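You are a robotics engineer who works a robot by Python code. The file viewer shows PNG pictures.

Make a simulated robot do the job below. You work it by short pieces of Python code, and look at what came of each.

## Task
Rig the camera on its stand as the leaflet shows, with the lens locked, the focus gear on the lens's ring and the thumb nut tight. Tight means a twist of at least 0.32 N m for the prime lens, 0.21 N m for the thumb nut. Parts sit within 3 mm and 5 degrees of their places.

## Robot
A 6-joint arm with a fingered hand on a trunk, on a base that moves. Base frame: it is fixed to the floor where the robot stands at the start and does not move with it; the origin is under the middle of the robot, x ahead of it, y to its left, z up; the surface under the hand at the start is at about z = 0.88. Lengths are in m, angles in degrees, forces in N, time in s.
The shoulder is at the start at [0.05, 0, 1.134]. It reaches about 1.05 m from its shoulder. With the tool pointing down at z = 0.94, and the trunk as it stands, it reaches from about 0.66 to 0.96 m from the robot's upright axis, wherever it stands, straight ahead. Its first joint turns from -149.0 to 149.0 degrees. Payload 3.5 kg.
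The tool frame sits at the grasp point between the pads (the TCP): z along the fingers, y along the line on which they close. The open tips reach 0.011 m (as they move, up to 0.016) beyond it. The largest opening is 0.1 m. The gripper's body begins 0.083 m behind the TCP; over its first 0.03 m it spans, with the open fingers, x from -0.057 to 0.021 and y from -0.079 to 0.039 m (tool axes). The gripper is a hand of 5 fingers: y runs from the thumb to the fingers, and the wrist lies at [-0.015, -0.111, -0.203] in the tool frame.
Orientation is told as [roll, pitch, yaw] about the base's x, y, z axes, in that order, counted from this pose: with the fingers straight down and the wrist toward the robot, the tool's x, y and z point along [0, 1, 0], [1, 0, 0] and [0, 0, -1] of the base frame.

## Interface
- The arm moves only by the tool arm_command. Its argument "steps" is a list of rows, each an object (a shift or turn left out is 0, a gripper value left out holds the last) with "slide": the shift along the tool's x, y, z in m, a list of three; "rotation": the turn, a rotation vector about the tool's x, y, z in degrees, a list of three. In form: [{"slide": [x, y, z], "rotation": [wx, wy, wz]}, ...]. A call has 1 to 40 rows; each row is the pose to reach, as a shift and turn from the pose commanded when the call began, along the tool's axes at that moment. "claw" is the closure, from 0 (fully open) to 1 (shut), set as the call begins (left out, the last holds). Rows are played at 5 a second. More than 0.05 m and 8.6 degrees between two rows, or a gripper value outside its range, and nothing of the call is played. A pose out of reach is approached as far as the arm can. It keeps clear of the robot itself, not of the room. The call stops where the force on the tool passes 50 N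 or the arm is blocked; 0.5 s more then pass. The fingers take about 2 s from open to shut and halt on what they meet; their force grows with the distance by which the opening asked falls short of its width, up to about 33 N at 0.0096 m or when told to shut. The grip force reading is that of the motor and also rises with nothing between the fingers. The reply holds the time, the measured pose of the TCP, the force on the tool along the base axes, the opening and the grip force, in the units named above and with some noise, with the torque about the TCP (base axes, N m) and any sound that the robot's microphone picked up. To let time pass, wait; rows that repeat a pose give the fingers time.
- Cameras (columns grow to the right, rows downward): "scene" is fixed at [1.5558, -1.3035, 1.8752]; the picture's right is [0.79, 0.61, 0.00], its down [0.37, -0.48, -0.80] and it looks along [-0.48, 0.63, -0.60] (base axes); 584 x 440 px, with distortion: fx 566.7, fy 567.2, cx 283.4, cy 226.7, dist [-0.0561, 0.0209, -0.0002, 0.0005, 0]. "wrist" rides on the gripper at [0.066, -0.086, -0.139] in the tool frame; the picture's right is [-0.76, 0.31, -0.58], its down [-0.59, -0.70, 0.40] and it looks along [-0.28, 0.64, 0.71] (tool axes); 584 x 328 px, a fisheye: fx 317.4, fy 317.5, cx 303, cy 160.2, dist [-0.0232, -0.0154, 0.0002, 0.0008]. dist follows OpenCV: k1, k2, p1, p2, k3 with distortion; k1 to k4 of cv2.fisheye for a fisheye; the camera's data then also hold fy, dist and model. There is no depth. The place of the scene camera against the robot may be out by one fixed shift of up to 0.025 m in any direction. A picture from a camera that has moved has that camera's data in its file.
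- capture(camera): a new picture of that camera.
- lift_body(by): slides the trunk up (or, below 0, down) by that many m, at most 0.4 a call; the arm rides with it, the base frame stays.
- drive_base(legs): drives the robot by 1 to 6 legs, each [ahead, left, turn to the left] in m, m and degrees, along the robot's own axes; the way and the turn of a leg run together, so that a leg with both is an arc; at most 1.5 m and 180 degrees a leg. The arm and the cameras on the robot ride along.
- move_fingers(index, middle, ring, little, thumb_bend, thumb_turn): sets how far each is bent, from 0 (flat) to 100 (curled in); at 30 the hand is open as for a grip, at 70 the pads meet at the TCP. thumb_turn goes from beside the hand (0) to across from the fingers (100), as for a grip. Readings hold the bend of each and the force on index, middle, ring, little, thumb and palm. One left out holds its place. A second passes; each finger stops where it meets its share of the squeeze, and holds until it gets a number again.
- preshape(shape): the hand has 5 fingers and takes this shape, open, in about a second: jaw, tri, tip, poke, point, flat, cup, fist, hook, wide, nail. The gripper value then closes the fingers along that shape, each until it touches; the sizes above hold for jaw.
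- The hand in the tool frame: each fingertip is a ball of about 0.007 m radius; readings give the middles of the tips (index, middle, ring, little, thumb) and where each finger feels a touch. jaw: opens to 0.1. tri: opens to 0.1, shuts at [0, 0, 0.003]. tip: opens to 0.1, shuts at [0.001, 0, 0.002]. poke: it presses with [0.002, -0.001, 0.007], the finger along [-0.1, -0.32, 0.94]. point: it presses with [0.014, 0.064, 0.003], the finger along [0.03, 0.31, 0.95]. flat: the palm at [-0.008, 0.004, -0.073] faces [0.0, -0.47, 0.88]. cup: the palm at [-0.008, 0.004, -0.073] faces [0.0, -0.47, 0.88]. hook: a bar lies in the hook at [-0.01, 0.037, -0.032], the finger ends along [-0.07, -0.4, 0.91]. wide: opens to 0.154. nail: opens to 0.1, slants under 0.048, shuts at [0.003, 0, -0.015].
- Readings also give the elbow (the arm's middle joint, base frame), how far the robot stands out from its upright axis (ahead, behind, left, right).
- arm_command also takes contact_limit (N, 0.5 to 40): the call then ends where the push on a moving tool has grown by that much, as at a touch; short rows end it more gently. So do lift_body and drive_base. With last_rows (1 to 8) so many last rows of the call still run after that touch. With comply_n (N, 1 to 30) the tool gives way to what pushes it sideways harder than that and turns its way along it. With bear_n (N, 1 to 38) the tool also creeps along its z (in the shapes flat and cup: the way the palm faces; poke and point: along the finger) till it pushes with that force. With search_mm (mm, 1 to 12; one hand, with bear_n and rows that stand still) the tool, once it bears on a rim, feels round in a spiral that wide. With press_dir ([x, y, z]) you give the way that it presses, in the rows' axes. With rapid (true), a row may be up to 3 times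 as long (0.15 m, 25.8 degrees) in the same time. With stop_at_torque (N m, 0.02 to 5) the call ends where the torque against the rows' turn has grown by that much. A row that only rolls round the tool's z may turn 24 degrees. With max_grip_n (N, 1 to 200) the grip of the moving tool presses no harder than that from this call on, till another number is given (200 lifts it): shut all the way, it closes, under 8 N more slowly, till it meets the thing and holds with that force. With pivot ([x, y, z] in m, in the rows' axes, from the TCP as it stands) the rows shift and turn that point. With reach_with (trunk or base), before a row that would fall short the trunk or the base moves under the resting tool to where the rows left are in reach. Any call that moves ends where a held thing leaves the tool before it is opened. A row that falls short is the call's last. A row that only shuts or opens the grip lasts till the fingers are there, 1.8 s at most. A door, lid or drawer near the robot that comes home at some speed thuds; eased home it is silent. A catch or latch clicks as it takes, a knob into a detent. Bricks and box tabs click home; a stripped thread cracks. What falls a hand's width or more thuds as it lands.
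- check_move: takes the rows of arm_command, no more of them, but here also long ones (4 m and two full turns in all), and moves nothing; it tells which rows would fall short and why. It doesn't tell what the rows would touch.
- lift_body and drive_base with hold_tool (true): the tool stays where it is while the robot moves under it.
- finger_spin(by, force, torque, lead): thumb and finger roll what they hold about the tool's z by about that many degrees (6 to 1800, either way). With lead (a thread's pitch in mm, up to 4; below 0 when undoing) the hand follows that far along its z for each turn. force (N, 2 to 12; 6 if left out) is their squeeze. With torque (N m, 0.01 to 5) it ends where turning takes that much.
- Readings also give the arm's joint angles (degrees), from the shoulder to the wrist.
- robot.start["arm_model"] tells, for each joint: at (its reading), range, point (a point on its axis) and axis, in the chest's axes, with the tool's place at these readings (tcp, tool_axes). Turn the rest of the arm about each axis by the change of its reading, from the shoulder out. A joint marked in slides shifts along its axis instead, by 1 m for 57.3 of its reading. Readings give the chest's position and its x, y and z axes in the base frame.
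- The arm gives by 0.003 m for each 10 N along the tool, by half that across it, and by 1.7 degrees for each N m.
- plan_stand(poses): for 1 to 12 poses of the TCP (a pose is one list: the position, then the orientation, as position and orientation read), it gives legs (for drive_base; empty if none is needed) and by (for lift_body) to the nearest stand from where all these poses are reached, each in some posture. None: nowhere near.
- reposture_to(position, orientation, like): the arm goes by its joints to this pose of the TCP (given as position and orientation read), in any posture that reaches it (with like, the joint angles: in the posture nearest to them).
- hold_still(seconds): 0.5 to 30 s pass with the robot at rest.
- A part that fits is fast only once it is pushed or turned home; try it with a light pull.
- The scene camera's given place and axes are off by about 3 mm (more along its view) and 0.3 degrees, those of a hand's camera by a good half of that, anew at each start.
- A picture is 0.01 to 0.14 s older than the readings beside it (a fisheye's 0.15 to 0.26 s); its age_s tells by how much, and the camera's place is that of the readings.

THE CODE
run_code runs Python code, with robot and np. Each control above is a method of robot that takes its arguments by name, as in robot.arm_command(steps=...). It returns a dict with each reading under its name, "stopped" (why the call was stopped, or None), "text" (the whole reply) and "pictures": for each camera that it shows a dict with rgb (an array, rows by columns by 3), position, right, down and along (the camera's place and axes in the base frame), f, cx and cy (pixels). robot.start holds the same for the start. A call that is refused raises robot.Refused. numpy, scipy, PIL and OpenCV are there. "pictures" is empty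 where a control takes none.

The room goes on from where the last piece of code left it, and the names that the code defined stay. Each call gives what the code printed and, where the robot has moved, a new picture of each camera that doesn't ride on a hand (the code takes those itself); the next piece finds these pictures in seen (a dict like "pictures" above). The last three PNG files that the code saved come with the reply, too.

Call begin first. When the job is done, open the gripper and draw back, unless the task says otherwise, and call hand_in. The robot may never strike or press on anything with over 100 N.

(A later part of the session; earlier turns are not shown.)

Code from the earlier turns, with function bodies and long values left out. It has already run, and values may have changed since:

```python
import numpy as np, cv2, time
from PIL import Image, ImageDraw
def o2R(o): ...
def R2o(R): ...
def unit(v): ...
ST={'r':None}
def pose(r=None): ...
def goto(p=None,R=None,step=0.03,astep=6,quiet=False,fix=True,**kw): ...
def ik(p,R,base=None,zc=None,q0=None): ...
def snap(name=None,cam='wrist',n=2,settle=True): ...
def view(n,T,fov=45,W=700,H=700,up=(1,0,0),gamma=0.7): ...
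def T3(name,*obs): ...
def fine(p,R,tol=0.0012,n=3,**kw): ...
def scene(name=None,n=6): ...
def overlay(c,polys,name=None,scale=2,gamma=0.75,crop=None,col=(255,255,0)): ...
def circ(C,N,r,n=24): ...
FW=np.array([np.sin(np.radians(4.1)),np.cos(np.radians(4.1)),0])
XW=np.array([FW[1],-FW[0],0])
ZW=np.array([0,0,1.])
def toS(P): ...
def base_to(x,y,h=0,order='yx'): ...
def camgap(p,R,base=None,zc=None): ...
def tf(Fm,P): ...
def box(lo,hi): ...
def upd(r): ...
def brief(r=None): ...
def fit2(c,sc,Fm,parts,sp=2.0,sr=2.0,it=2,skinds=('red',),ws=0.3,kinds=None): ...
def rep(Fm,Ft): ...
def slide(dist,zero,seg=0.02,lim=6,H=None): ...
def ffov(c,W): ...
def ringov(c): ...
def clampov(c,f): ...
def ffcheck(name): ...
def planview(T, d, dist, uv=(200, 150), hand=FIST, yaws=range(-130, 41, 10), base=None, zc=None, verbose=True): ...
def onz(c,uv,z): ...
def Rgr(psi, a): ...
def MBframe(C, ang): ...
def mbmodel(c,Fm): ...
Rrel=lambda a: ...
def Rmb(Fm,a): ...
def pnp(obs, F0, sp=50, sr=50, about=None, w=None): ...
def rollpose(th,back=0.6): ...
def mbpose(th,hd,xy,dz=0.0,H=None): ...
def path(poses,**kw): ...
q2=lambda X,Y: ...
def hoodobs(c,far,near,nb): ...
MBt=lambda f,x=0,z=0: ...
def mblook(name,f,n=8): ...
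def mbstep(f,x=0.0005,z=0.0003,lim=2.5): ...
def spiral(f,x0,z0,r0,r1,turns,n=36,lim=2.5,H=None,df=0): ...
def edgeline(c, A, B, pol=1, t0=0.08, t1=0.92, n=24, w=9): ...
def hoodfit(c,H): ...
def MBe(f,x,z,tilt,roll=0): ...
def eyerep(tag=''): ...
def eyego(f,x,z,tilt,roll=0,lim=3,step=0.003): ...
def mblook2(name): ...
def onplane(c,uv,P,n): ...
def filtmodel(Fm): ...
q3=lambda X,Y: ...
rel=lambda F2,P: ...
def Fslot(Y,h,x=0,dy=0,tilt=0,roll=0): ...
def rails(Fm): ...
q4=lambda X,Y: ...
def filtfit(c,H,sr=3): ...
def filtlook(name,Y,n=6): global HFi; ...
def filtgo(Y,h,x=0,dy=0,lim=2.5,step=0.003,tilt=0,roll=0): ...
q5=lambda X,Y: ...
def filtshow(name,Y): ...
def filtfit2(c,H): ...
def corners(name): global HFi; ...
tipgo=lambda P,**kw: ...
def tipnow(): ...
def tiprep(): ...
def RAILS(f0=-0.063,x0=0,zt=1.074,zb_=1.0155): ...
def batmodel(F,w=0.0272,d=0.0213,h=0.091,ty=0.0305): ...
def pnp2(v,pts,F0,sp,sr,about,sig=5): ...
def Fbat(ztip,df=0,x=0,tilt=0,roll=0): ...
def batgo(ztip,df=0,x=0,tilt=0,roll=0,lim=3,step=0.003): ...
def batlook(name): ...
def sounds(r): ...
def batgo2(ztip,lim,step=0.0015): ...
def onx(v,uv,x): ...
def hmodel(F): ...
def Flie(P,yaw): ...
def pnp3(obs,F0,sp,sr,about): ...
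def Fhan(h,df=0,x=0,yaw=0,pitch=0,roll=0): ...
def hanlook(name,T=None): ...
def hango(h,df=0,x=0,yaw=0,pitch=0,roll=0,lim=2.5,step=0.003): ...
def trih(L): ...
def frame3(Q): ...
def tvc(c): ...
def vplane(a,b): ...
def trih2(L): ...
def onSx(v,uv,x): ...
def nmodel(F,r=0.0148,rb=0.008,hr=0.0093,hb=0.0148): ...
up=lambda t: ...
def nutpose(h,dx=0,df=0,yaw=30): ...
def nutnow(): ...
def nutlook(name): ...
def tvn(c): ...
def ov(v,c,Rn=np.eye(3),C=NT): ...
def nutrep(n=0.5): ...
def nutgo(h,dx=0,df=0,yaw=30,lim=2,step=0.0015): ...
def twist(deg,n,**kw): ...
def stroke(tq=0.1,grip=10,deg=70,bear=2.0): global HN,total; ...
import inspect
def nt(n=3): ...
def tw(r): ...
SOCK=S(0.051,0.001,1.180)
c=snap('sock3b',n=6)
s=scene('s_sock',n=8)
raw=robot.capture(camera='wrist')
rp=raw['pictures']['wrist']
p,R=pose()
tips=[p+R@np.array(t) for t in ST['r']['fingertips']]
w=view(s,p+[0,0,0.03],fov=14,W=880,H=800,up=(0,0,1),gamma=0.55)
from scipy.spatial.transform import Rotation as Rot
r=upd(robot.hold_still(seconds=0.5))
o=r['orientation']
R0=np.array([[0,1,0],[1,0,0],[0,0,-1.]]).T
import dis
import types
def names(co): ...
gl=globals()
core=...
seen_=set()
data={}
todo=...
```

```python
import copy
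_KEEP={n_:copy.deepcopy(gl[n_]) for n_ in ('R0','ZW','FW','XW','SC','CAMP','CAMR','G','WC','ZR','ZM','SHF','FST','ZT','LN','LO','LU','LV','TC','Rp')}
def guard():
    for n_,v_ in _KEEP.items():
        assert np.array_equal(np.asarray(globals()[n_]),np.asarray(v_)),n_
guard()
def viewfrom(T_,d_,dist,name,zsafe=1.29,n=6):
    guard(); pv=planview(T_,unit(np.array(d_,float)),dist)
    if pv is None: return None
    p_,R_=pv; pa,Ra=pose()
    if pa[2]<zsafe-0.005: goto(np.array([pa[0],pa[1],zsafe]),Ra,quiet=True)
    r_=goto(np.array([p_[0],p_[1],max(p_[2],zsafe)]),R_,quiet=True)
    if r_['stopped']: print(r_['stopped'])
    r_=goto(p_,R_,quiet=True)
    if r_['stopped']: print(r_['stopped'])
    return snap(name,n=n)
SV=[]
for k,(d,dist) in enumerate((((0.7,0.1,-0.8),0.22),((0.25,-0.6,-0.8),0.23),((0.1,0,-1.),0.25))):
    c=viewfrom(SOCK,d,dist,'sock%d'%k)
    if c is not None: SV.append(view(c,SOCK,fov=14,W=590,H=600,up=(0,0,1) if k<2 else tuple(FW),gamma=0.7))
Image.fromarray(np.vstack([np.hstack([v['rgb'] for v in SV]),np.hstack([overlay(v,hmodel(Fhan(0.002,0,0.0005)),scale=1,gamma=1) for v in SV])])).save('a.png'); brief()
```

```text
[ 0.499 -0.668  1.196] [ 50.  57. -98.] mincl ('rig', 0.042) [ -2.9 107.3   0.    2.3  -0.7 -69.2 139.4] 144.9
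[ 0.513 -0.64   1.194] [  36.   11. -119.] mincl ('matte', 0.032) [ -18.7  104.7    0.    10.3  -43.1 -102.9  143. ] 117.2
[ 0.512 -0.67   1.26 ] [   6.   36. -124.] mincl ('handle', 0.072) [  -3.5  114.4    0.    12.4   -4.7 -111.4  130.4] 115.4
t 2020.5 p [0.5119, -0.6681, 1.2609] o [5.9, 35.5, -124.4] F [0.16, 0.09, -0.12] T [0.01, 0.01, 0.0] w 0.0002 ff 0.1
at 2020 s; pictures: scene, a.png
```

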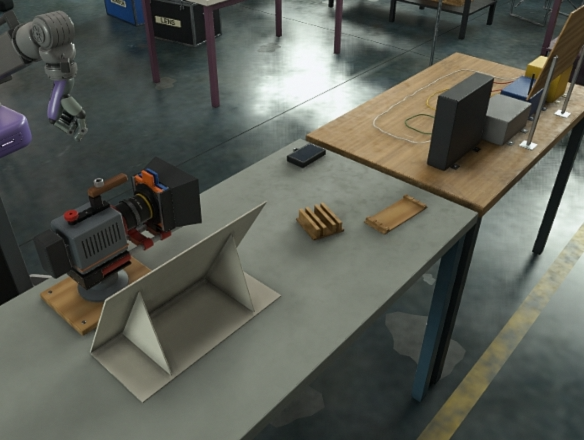

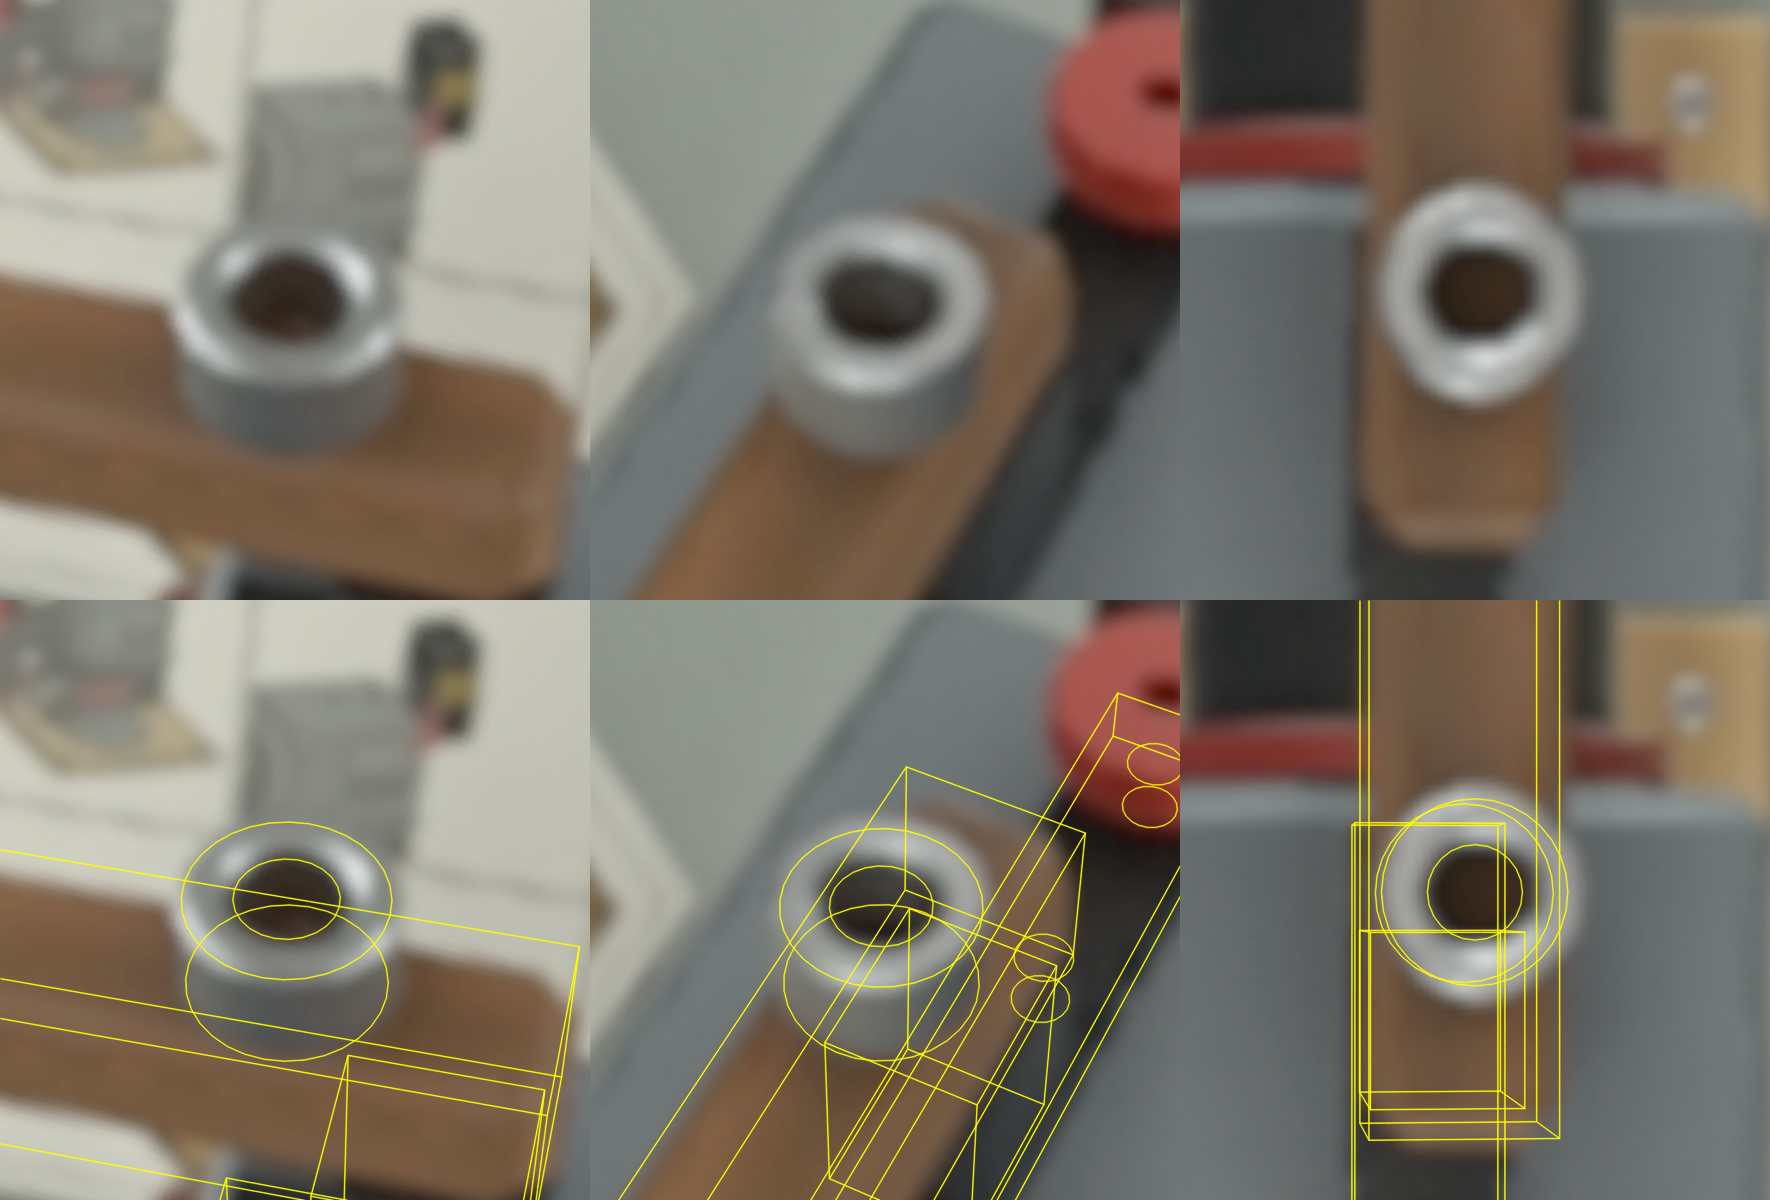

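```python
P_=T3('sock',(SV[0],(287,299)),(SV[1],(292,301)),(SV[2],(300,294))); print(toS(P_))
SOCK=np.array(P_)
guard()
goto(np.array([0.52,-0.70,1.32]),quiet=True) 
goto(np.array([0.53,-0.72,1.33]),o2R([0,0,-30]),quiet=True); brief()
base_to(-0.15,0.0,order='yx'); brief()
```

```text
sock [ 0.571  -0.7088  1.18  ] [[2.4, -2.2], [-2.3, 1.7], [-3.2, 0.3]]
[0.0515 0.0012 1.18  ]
t 2026.6 p [0.5296, -0.721, 1.3273] o [-0.2, 0.3, -30.1] F [0.0, 0.4, 0.2] T [0.02, -0.01, 0.02] w 0.0002 ff 0.3 
t 2031.5 p [0.6011, -0.0243, 1.3283] o [-0.2, 0.3, -31.7] F [-0.2, -0.8, -0.2] T [0.02, -0.01, -0.02] w 0.0002 ff 0.1 
base [-0.1411, -0.003, -0.4]
t 2031.5 p [0.6011, -0.0243, 1.3283] o [-0.2, 0.3, -31.7] F [-0.2, -0.8, -0.2] T [0.02, -0.01, -0.02] w 0.0002 ff 0.1
at 2032 s; pictures: scene
```

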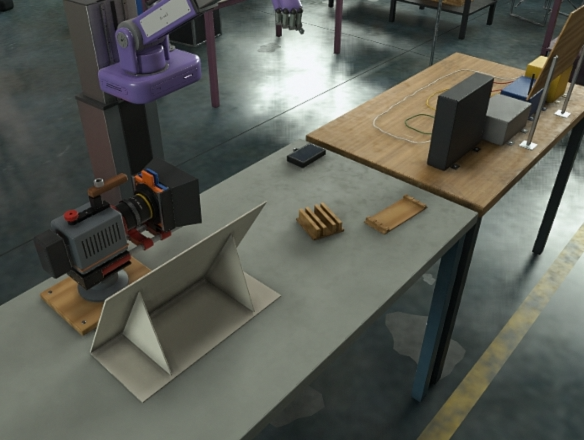

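```python
MC=np.array([0.585,0.068,0.895]); MV=[]
for k,(d,dist) in enumerate((((0.05,0,-1.),0.25),((0.8,0.0,-0.6),0.24),((0.3,0.7,-0.7),0.25),((0.3,-0.7,-0.7),0.25))):
    c=viewfrom(MC,d,dist,'mon%d'%k,zsafe=1.03)
    if c is not None: MV.append(view(c,MC,fov=38,W=890,H=800,up=(0,0,1) if k else (1,0,0),gamma=0.55))
for k in range(0,len(MV),2):
    Image.fromarray(np.hstack([v['rgb'] for v in MV[k:k+2]])).save('ab'[k//2]+'.png')
brief()
```

```text
[0.551 0.012 0.979] [  2.  30. -27.] mincl ('monitor', 0.057) [  0.1  91.    0.    8.9  -1.7 -83.7  27.5] 104.5
[0.554 0.027 0.979] [-38.  -6.  41.] mincl ('monitor', 0.059) [ -4.2  82.6   0.    0.    1.8 -26.9 -49.8] 103.4
   >> 2040.0 {'out of reach, approached as far as the arm can': 'row 16 (row 16: joint 3 at its end (1 is at the shoulder); short by 0.001 m and 3.0 degrees)'}
   >> 2040.4 {'out of reach, approached as far as the arm can': 'row 1 (row 1: joint 3 at its end (1 is at the shoulder); short by 0.008 m and 1.0 degrees)'}
[0.621 0.005 0.973] [-19. -11.  89.] mincl ('monitor', 0.063) [  11.4   85.4    0.    11.3   51.6  -80.8 -112.2] 58.0
[0.61 0.11 0.99] [-60.  48.  20.] mincl ('monitor', 0.037) [-23.2  86.    0.   13.4 -44.3 -83.6 -35.7] 58.3
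t 2051.0 p [0.6102, 0.1093, 0.9927] o [-59.7, 48.4, 20.3] F [-0.28, 0.04, 0.06] T [0.03, -0.01, -0.02] w 0.0002 ff 0.1
at 2051 s; pictures: scene, a.png, b.png
```

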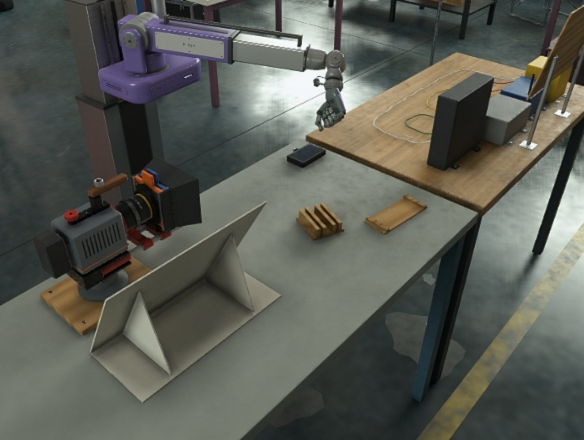

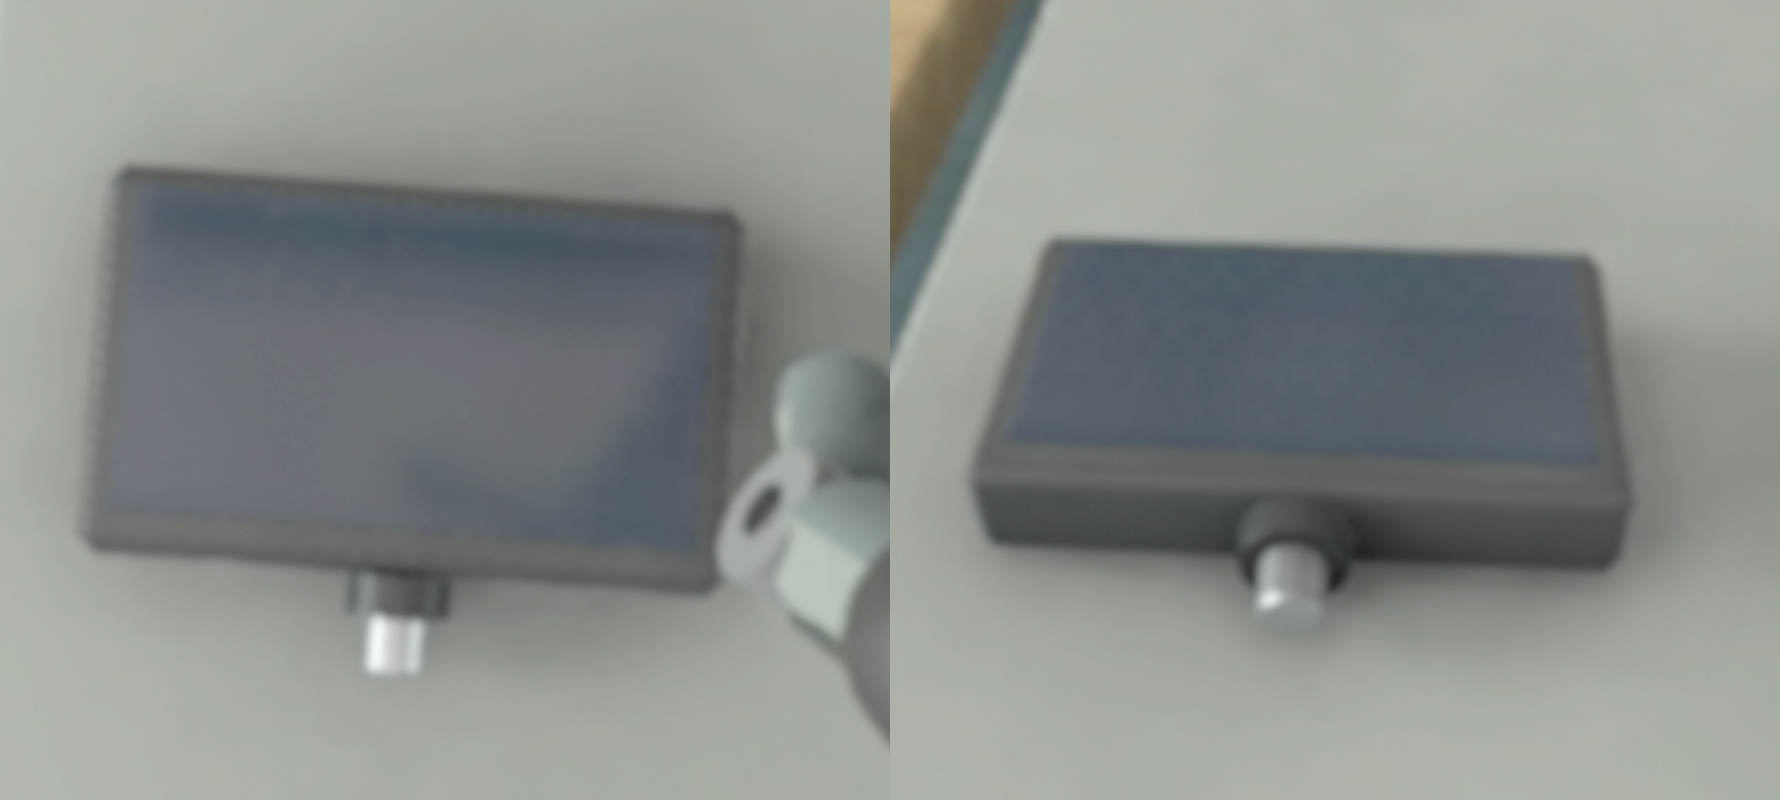

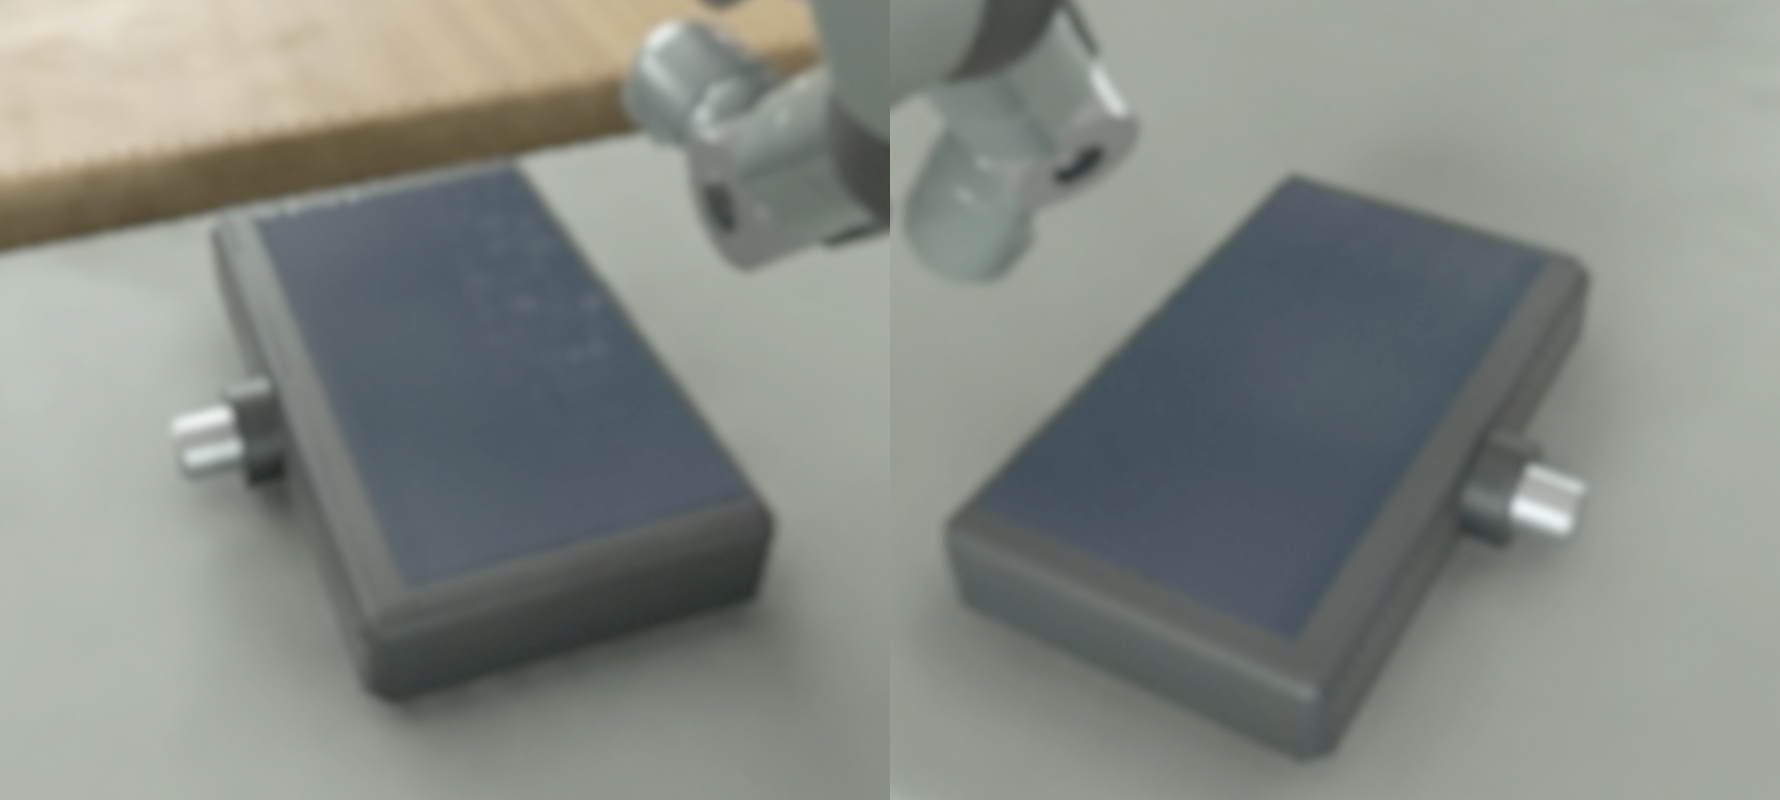

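```python
TL=T3('TL',(MV[0],(143,186)),(MV[1],(173,242)),(MV[2],(505,170)),(MV[3],(90,513)))
TR=T3('TR',(MV[0],(716,228)),(MV[1],(688,259)),(MV[2],(745,495)),(MV[3],(410,181)))
BL=T3('BL',(MV[0],(118,512)),(MV[1],(115,441)),(MV[2],(252,217)),(MV[3],(407,639)))
BR=T3('BR',(MV[0],(693,553)),(MV[1],(711,466)),(MV[2],(410,588)),(MV[3],(660,258)))
TP=T3('tip',(MV[0],(393,674)),(MV[1],(398,608)),(MV[2],(178,447)),(MV[3],(688,510)))
ex=unit((TR+BR)-(TL+BL)); ey=unit((TL+TR)-(BL+BR)); print(ex,ey,np.linalg.norm(TR-TL),np.linalg.norm(TL-BL))
for uv in ((120,170),(742,217),(83,545),(718,592),(348,612),(448,618),(366,672),(421,675)): print(uv,onz(MV[0],uv,0.897 if uv[1]<600 else 0.892))
```

```text
TL [0.6253 0.1259 0.9039] [[-2.5, -0.5], [2.7, 3.2], [-0.0, -1.6], [-0.9, -1.5]]
TR [0.6169 0.0155 0.905 ] [[5.4, 0.8], [-2.6, -0.7], [-4.4, 1.7], [-3.3, -0.4]]
BL [0.5647 0.1291 0.9052] [[-0.0, -7.0], [1.4, 1.8], [-5.2, -0.7], [0.8, -1.1]]
BR [0.5569 0.0204 0.9046] [[5.6, -6.6], [-1.8, 0.4], [-8.8, -0.7], [-0.3, 0.8]]
tip [0.5333 0.0772 0.8948] [[3.9, -8.0], [0.0, 2.2], [-5.1, -3.5], [2.3, 1.6]]
[-0.0733 -0.9973  0.0022] [ 0.9977 -0.0667 -0.0069] 0.11076877593685999 0.06068951857421412
(120, 170) [0.6299 0.1316 0.897 ]
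(742, 217) [0.6208 0.0096 0.897 ]
(83, 545) [0.5568 0.1377 0.897 ]
(718, 592) [0.5477 0.0152 0.897 ]
(348, 612) [0.5434 0.0869 0.892 ]
(448, 618) [0.5422 0.0673 0.892 ]
(366, 672) [0.5317 0.0833 0.892 ]
(421, 675) [0.5311 0.0726 0.892 ]
at 2051 s; pictures: none, as the robot has not moved
```

```python
MW,MH,MT=0.060,0.0365,0.011
def monmodel(F,w=None,h=None,t=None):
    w=w or MW;h=h or MH;t=t or MT
    P=box([-w,-h,-t],[w,h,t])
    P+=[np.array([[-0.0552,-0.0272,t+0.0005],[0.0552,-0.0272,t+0.0005],[0.0552,0.0335,t+0.0005],[-0.0552,0.0335,t+0.0005],[-0.0552,-0.0272,t+0.0005]])]
    Y=np.array([0,1.,0])
    P+=[circ(np.array([0,-h,0]),Y,0.0095,24),circ(np.array([0,-h-0.009,0]),Y,0.0095,24),circ(np.array([0,-h-0.009,0]),Y,0.005,16),circ(np.array([0,-h-0.0195,0]),Y,0.005,16)]
    return [tf(F,np.asarray(q)) for q in P]
a_=np.radians(-4.1); ey=np.array([np.cos(a_),np.sin(a_),0]); ex=np.cross(ey,ZW)
FM0=(np.array([0.5882,0.0730,0.8932]),np.column_stack([ex,ey,ZW]))
for k in range(0,4,2):
    Image.fromarray(np.hstack([overlay(v,monmodel(FM0),scale=1,gamma=1) for v in MV[k:k+2]])).save('ab'[k//2]+'.png')
```

```text
at 2051 s; pictures: a.png, b.png
```

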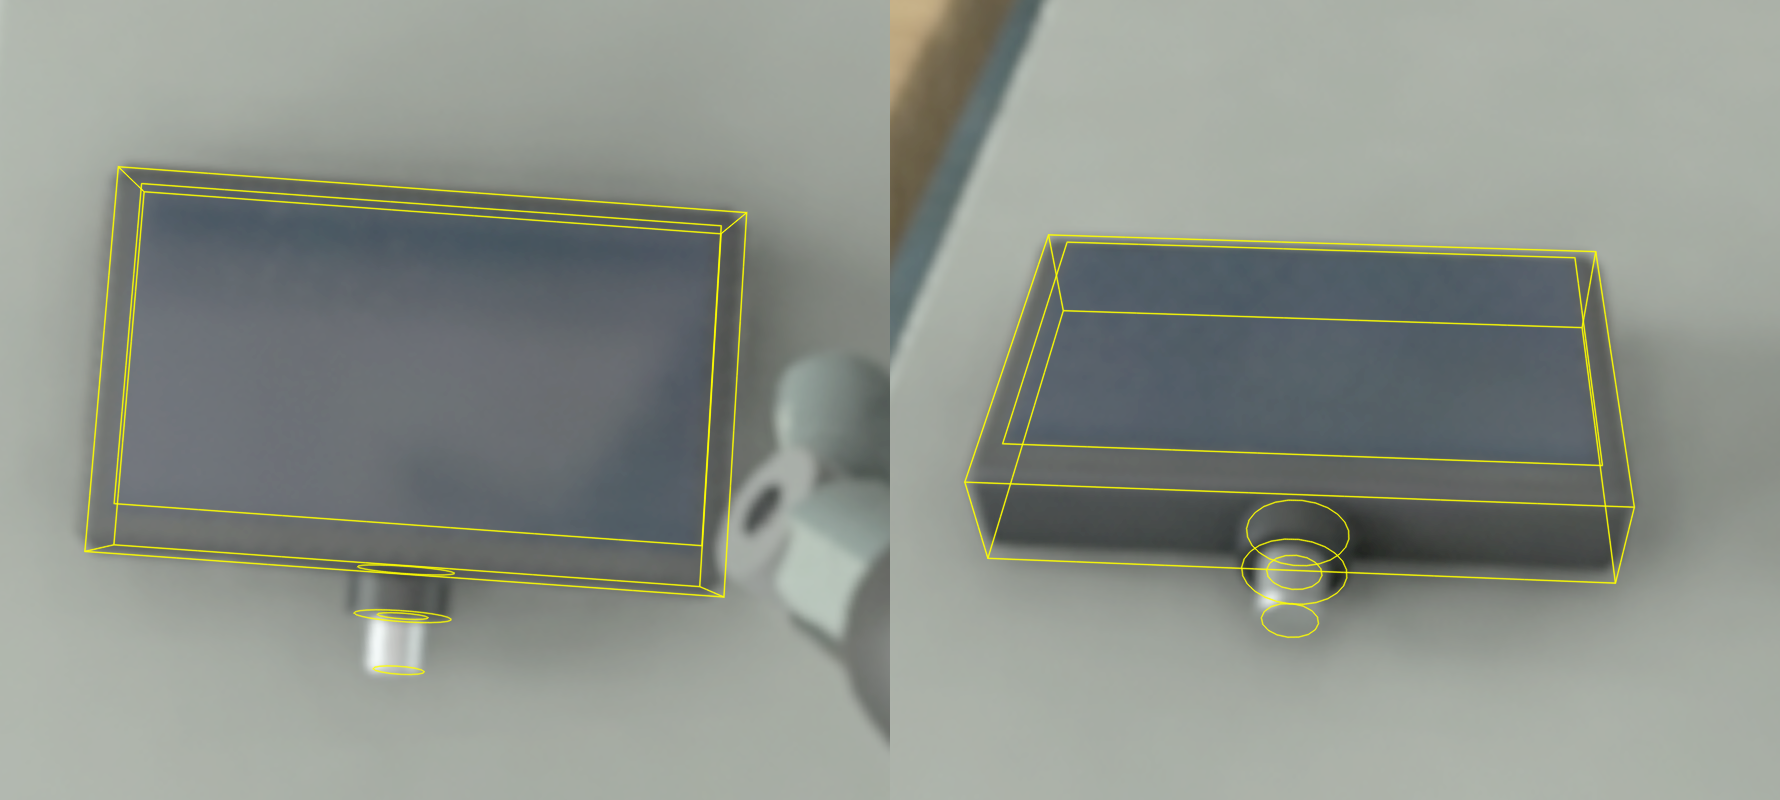

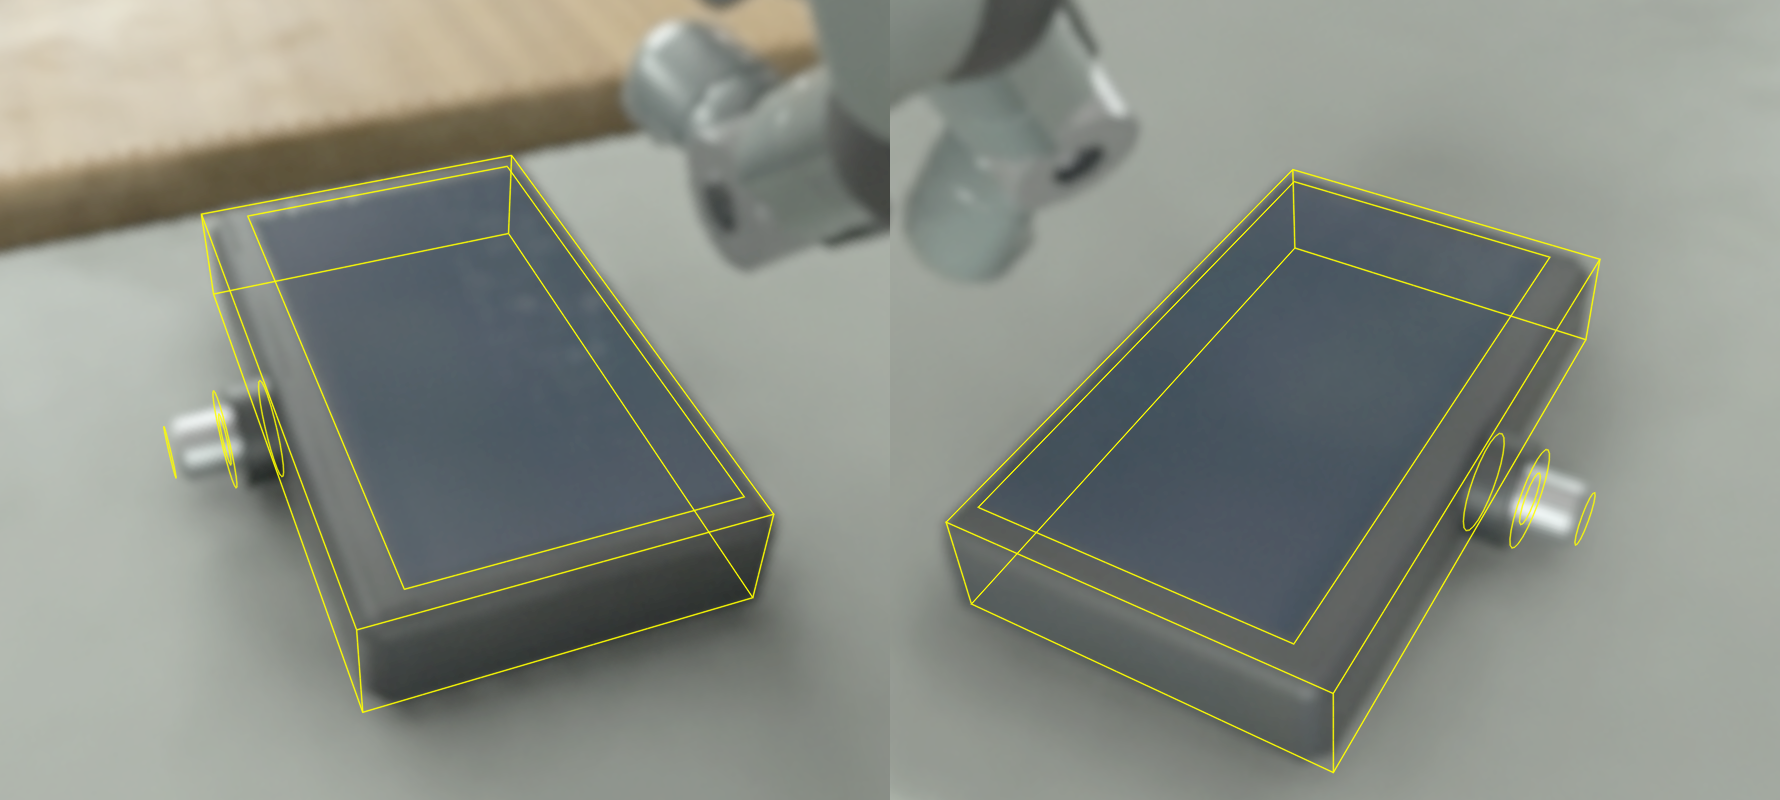

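```python
MW,MH,MT=0.060,0.036,0.011
def monmodel(F):
    w,h,t=MW,MH,MT
    P=box([-w,-h,-t],[w,h,t])
    P+=[np.array([[-0.0552,-0.028,t+0.0005],[0.0552,-0.028,t+0.0005],[0.0552,0.0325,t+0.0005],[-0.0552,0.0325,t+0.0005],[-0.0552,-0.028,t+0.0005]])]
    Y=np.array([0,1.,0])
    P+=[circ(np.array([0,-h,0]),Y,0.0095,24),circ(np.array([0,-0.044,0]),Y,0.0095,24),circ(np.array([0,-0.044,0]),Y,0.005,16),circ(np.array([0,-0.055,0]),Y,0.005,16)]
    return [tf(F,np.asarray(q)) for q in P]
FM0=(np.array([0.5890,0.0732,0.8936]),FM0[1])
print([onz(MV[1],uv,0.882) for uv in ((155,0),(0,355))],[onz(MV[2],uv,0.882) for uv in ((0,250),(620,132))])
FMF=(SOCK+[0,0,0.044],np.column_stack([XW,ZW,-FW])); print(np.linalg.det(FMF[1]))
# tool in monitor frame
Rtm=np.column_stack([[0,1,0],[1,0,0],[0,0,-1.]]); ptm=np.array([0,0.006,0.0])
def toolat(F): return F[0]+F[1]@ptm,F[1]@Rtm
pg,Rg=toolat(FM0); pf,Rf=toolat(FMF); print(pg,R2o(Rg),pf,R2o(Rf))
for b in ((-0.14,0.0,0),(-0.14,-0.15,0),(-0.14,0.1,0)): print(b,ik(pg,Rg,base=b))
for b in ((-0.2,-0.5,0),(-0.2,-0.7,0),(-0.2,-0.85,0),(-0.2,-1.0,0)): print(b,ik(pf,Rf,base=b),camgap(pf,Rf,base=b))
```

```text
[array([0.7792, 0.155 , 0.882 ]), array([0.6146, 0.1671, 0.882 ])] [array([0.5138, 0.1727, 0.882 ]), array([0.6775, 0.1613, 0.882 ])]
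1.0
[0.595  0.0728 0.8936] [  0.    0.  -94.1] [ 0.571  -0.7088  1.23  ] [90.   0.  -4.1]
(-0.14, 0.0, 0) (array([-15.3,  81.7,   0. ,  13.2, -34.8, -94.8, 110.5]), True)
(-0.14, -0.15, 0) (array([ -26.3,   82.3,    0. ,   16.3,  -32. , -101.3,  119.4]), True)
(-0.14, 0.1, 0) (array([ -7.2,  81.5,   0. ,  12.1, -36.2, -90. , 104.1]), True)
(-0.2, -0.5, 0) (array([ 34. ,  91.4,   0. ,  13.7,  89.7, -82.9,   1.4]), True) 84.7
(-0.2, -0.7, 0) (array([ 18.7,  91.5,   0. ,   8.6,  89.3, -67.6,   1.7]), True) 94.7
(-0.2, -0.85, 0) (array([  5. ,  91.6,   0. ,   6.8,  88.7, -53.9,   2. ]), True) 103.5
(-0.2, -1.0, 0) (array([ -9.4,  91.6,   0. ,   7.2,  88. , -39.6,   2.5]), True) 112.2
at 2051 s; pictures: none, as the robot has not moved
```

```python
guard()
pa,Ra=pose(); goto(pa+[0,-0.03,0.07],Ra,quiet=True)
goto(np.array([0.595,0.06,1.05]),o2R([0,0,-20]),quiet=True)
goto(pg+[0,0,0.10],Rg); upd(robot.preshape(shape='wide')); print(ST['r']['fingertips'],ST['r']['gripper_width'])
for cc in (0.13,0.22):
    r=upd(robot.arm_command(steps=[{}]*2,claw=cc)); print(cc,r['fingertips'],r['gripper_width'])
r=upd(robot.arm_command(steps=[{}]*2,claw=0.12)); print(r['fingertips'],r['gripper_width'],r['joint angles'])
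```

```text
t 2058.8 p [0.5947, 0.0722, 0.9929] o [0.1, -0.1, -94.1] F [-0.4, 0.3, -0.2] T [0.04, 0.01, 0.02] w 0.0002 ff 0.1 
[[0.0076, 0.0808, -0.0188], [-0.0114, 0.0761, -0.0107], [-0.0268, 0.0753, -0.0122], [-0.0475, 0.0684, -0.0318], [0.0018, -0.0826, -0.0113]] 0.1244
0.13 [[0.0059, 0.0735, -0.0112], [-0.0119, 0.0742, -0.0074], [-0.0268, 0.0742, -0.0116], [-0.0443, 0.0691, -0.0327], [0.0001, -0.0753, -0.0062]] 0.1325
0.22 [[0.0062, 0.0671, -0.0067], [-0.0107, 0.0664, -0.0018], [-0.0274, 0.0667, -0.0061], [-0.0429, 0.0629, -0.0279], [-0.0004, -0.069, -0.0023]] 0.1193
[[0.0054, 0.0725, -0.0119], [-0.011, 0.0752, -0.0076], [-0.0282, 0.076, -0.0119], [-0.0449, 0.0686, -0.0331], [0.0001, -0.0772, -0.0081]] 0.1356 [-16.1, 89.9, 0.0, 12.9, -35.5, -101.5, 105.8]
at 2063 s; pictures: scene
```

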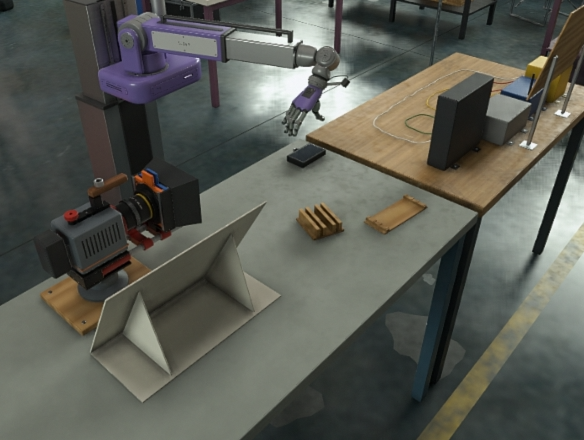

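```python
goto(np.array([pg[0],pg[1],0.93]),Rg,step=0.015,quiet=True,contact_limit=4); fine(np.array([pg[0],pg[1],0.915]),Rg)
c=snap('mg0',n=4); s=scene('smg0',n=6)
p,R=pose(); tips=[circ(p+R@np.array(t),unit(p-c['position']),0.007,16) for t in ST['r']['fingertips']]
v=view(c,FM0[0],fov=62,W=1100,H=900,up=(0,0,1),gamma=0.55); w=view(s,FM0[0],fov=8,W=700,H=900,up=(0,0,1),gamma=0.55)
Image.fromarray(np.hstack([overlay(v,monmodel(FM0)+tips,scale=1,gamma=1),overlay(w,monmodel(FM0)+tips,scale=1,gamma=1)])).save('a.png')
```

```text
t 2068.6 p [0.5955, 0.0707, 0.915] o [0.2, 0.1, -94.0] F [0.5, 0.4, -0.5] T [0.0, 0.02, 0.0] w 0.1356 ff 0.1
at 2069 s; pictures: scene, a.png
```

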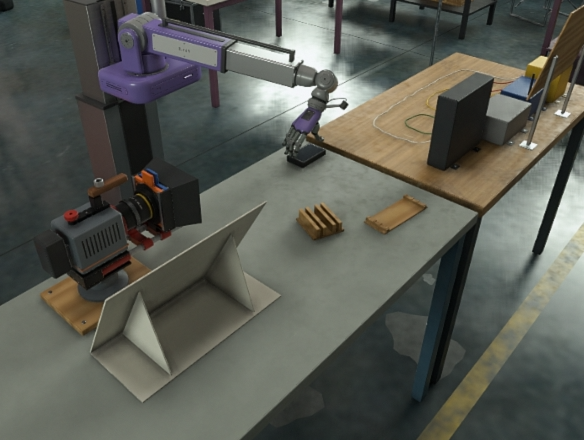

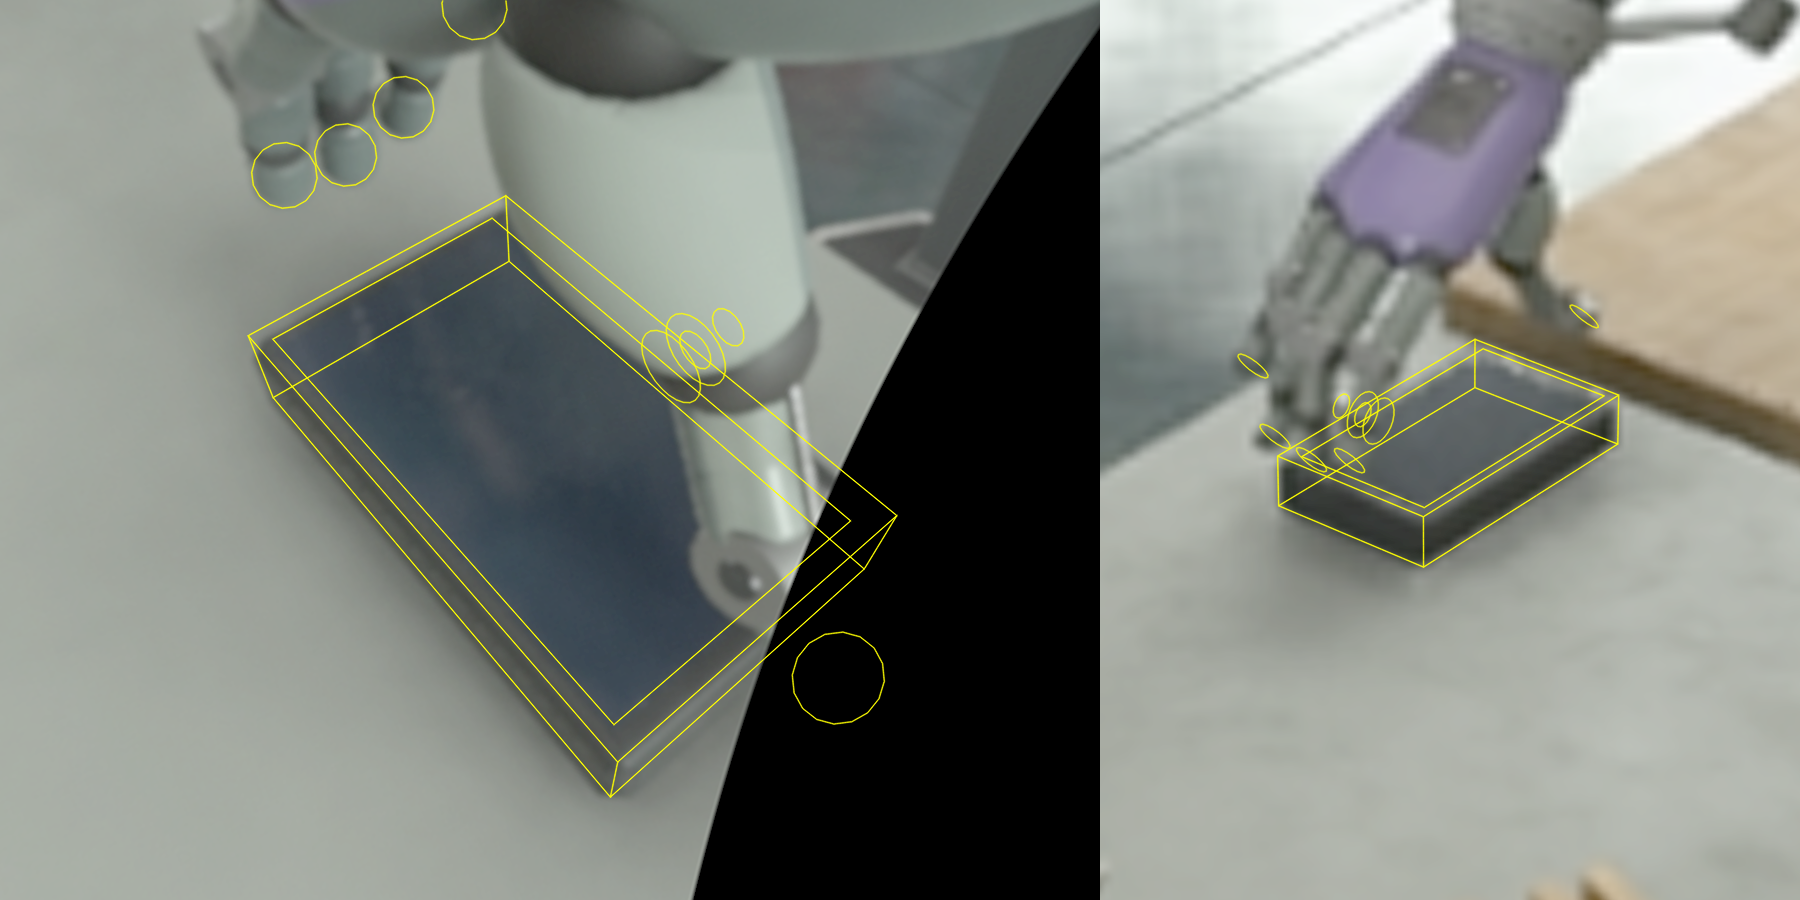

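```python
r=goto(np.array([pg[0],pg[1],0.889]),Rg,step=0.004,contact_limit=3); print(r['stopped'])
r=fine(np.array([pg[0],pg[1],0.889]),Rg,contact_limit=3)
r=upd(robot.arm_command(steps=[{}]*6,claw=1.0,max_grip_n=18)); brief(); print(r['touch'],r['finger forces'],r['fingertips'])
```

```text
t 2071.3 p [0.5956, 0.0733, 0.8924] o [0.2, 0.2, -93.9] F [-0.5, 1.4, 0.6] T [0.06, -0.02, 0.01] w 0.1356 ff 0.0 STOP:stopped in row 7: the force on the tool changed by as much as was asked; the commanded pose now lies
stopped in row 7: the force on the tool changed by as much as was asked; the commanded pose now lies on the row's line, as far along as the tool got
t 2072.3 p [0.5944, 0.0746, 0.8908] o [-0.2, 0.1, -94.5] F [-0.4, 1.2, 3.7] T [0.12, 0.03, 0.03] w 0.1356 ff 0.1 STOP:stopped in row 1: the force on the tool changed by as much as was asked; the commanded pose now lies
t 2073.8 p [0.5956, 0.0734, 0.8922] o [-0.2, 0.0, -94.5] F [-0.06, 0.61, 3.65] T [0.09, -0.03, 0.01] w 0.1305 ff 5.3 
[[0.007, 0.0623, -0.0108], [-0.0111, 0.0623, -0.0111], [-0.0278, 0.0626, -0.0106], None, [0.0, -0.0623, -0.0121]] [2.4, 2.1, 0.3, 0.0, 5.3, 0.1] [[0.0062, 0.0704, -0.0096], [-0.0107, 0.0706, -0.003], [-0.0274, 0.0709, -0.0076], [-0.0429, 0.0598, -0.0252], [-0.0001, -0.0758, -0.008]]
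at 2074 s; pictures: scene
```

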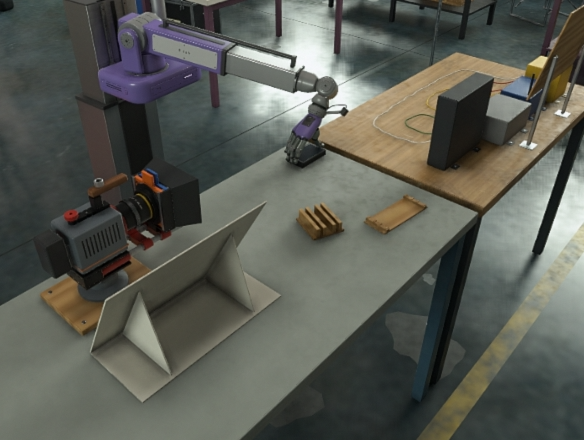

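```python
r=upd(robot.hold_still(seconds=1.5)); brief(); print(r['touch'],r['finger forces'],r['fingertips'],r['bend'])
```

```text
t 2075.3 p [0.5956, 0.0729, 0.8923] o [-0.2, 0.0, -94.6] F [-0.52, 0.23, 3.99] T [0.08, 0.02, 0.0] w 0.1305 ff 5.1 
[[0.0066, 0.0628, -0.0109], [-0.011, 0.0633, -0.0111], [-0.028, 0.0628, -0.0106], None, [-0.0009, -0.0621, -0.0123]] [2.1, 1.6, 2.1, 0.0, 5.0, 0.0] [[0.0057, 0.0687, -0.0095], [-0.0111, 0.0687, -0.0034], [-0.0278, 0.0702, -0.0065], [-0.0429, 0.0598, -0.0252], [0.0, -0.0769, -0.0084]] [22.0, 23.0, 22.0, 21.0, 0.0, 100.0]
at 2075 s; pictures: scene
```

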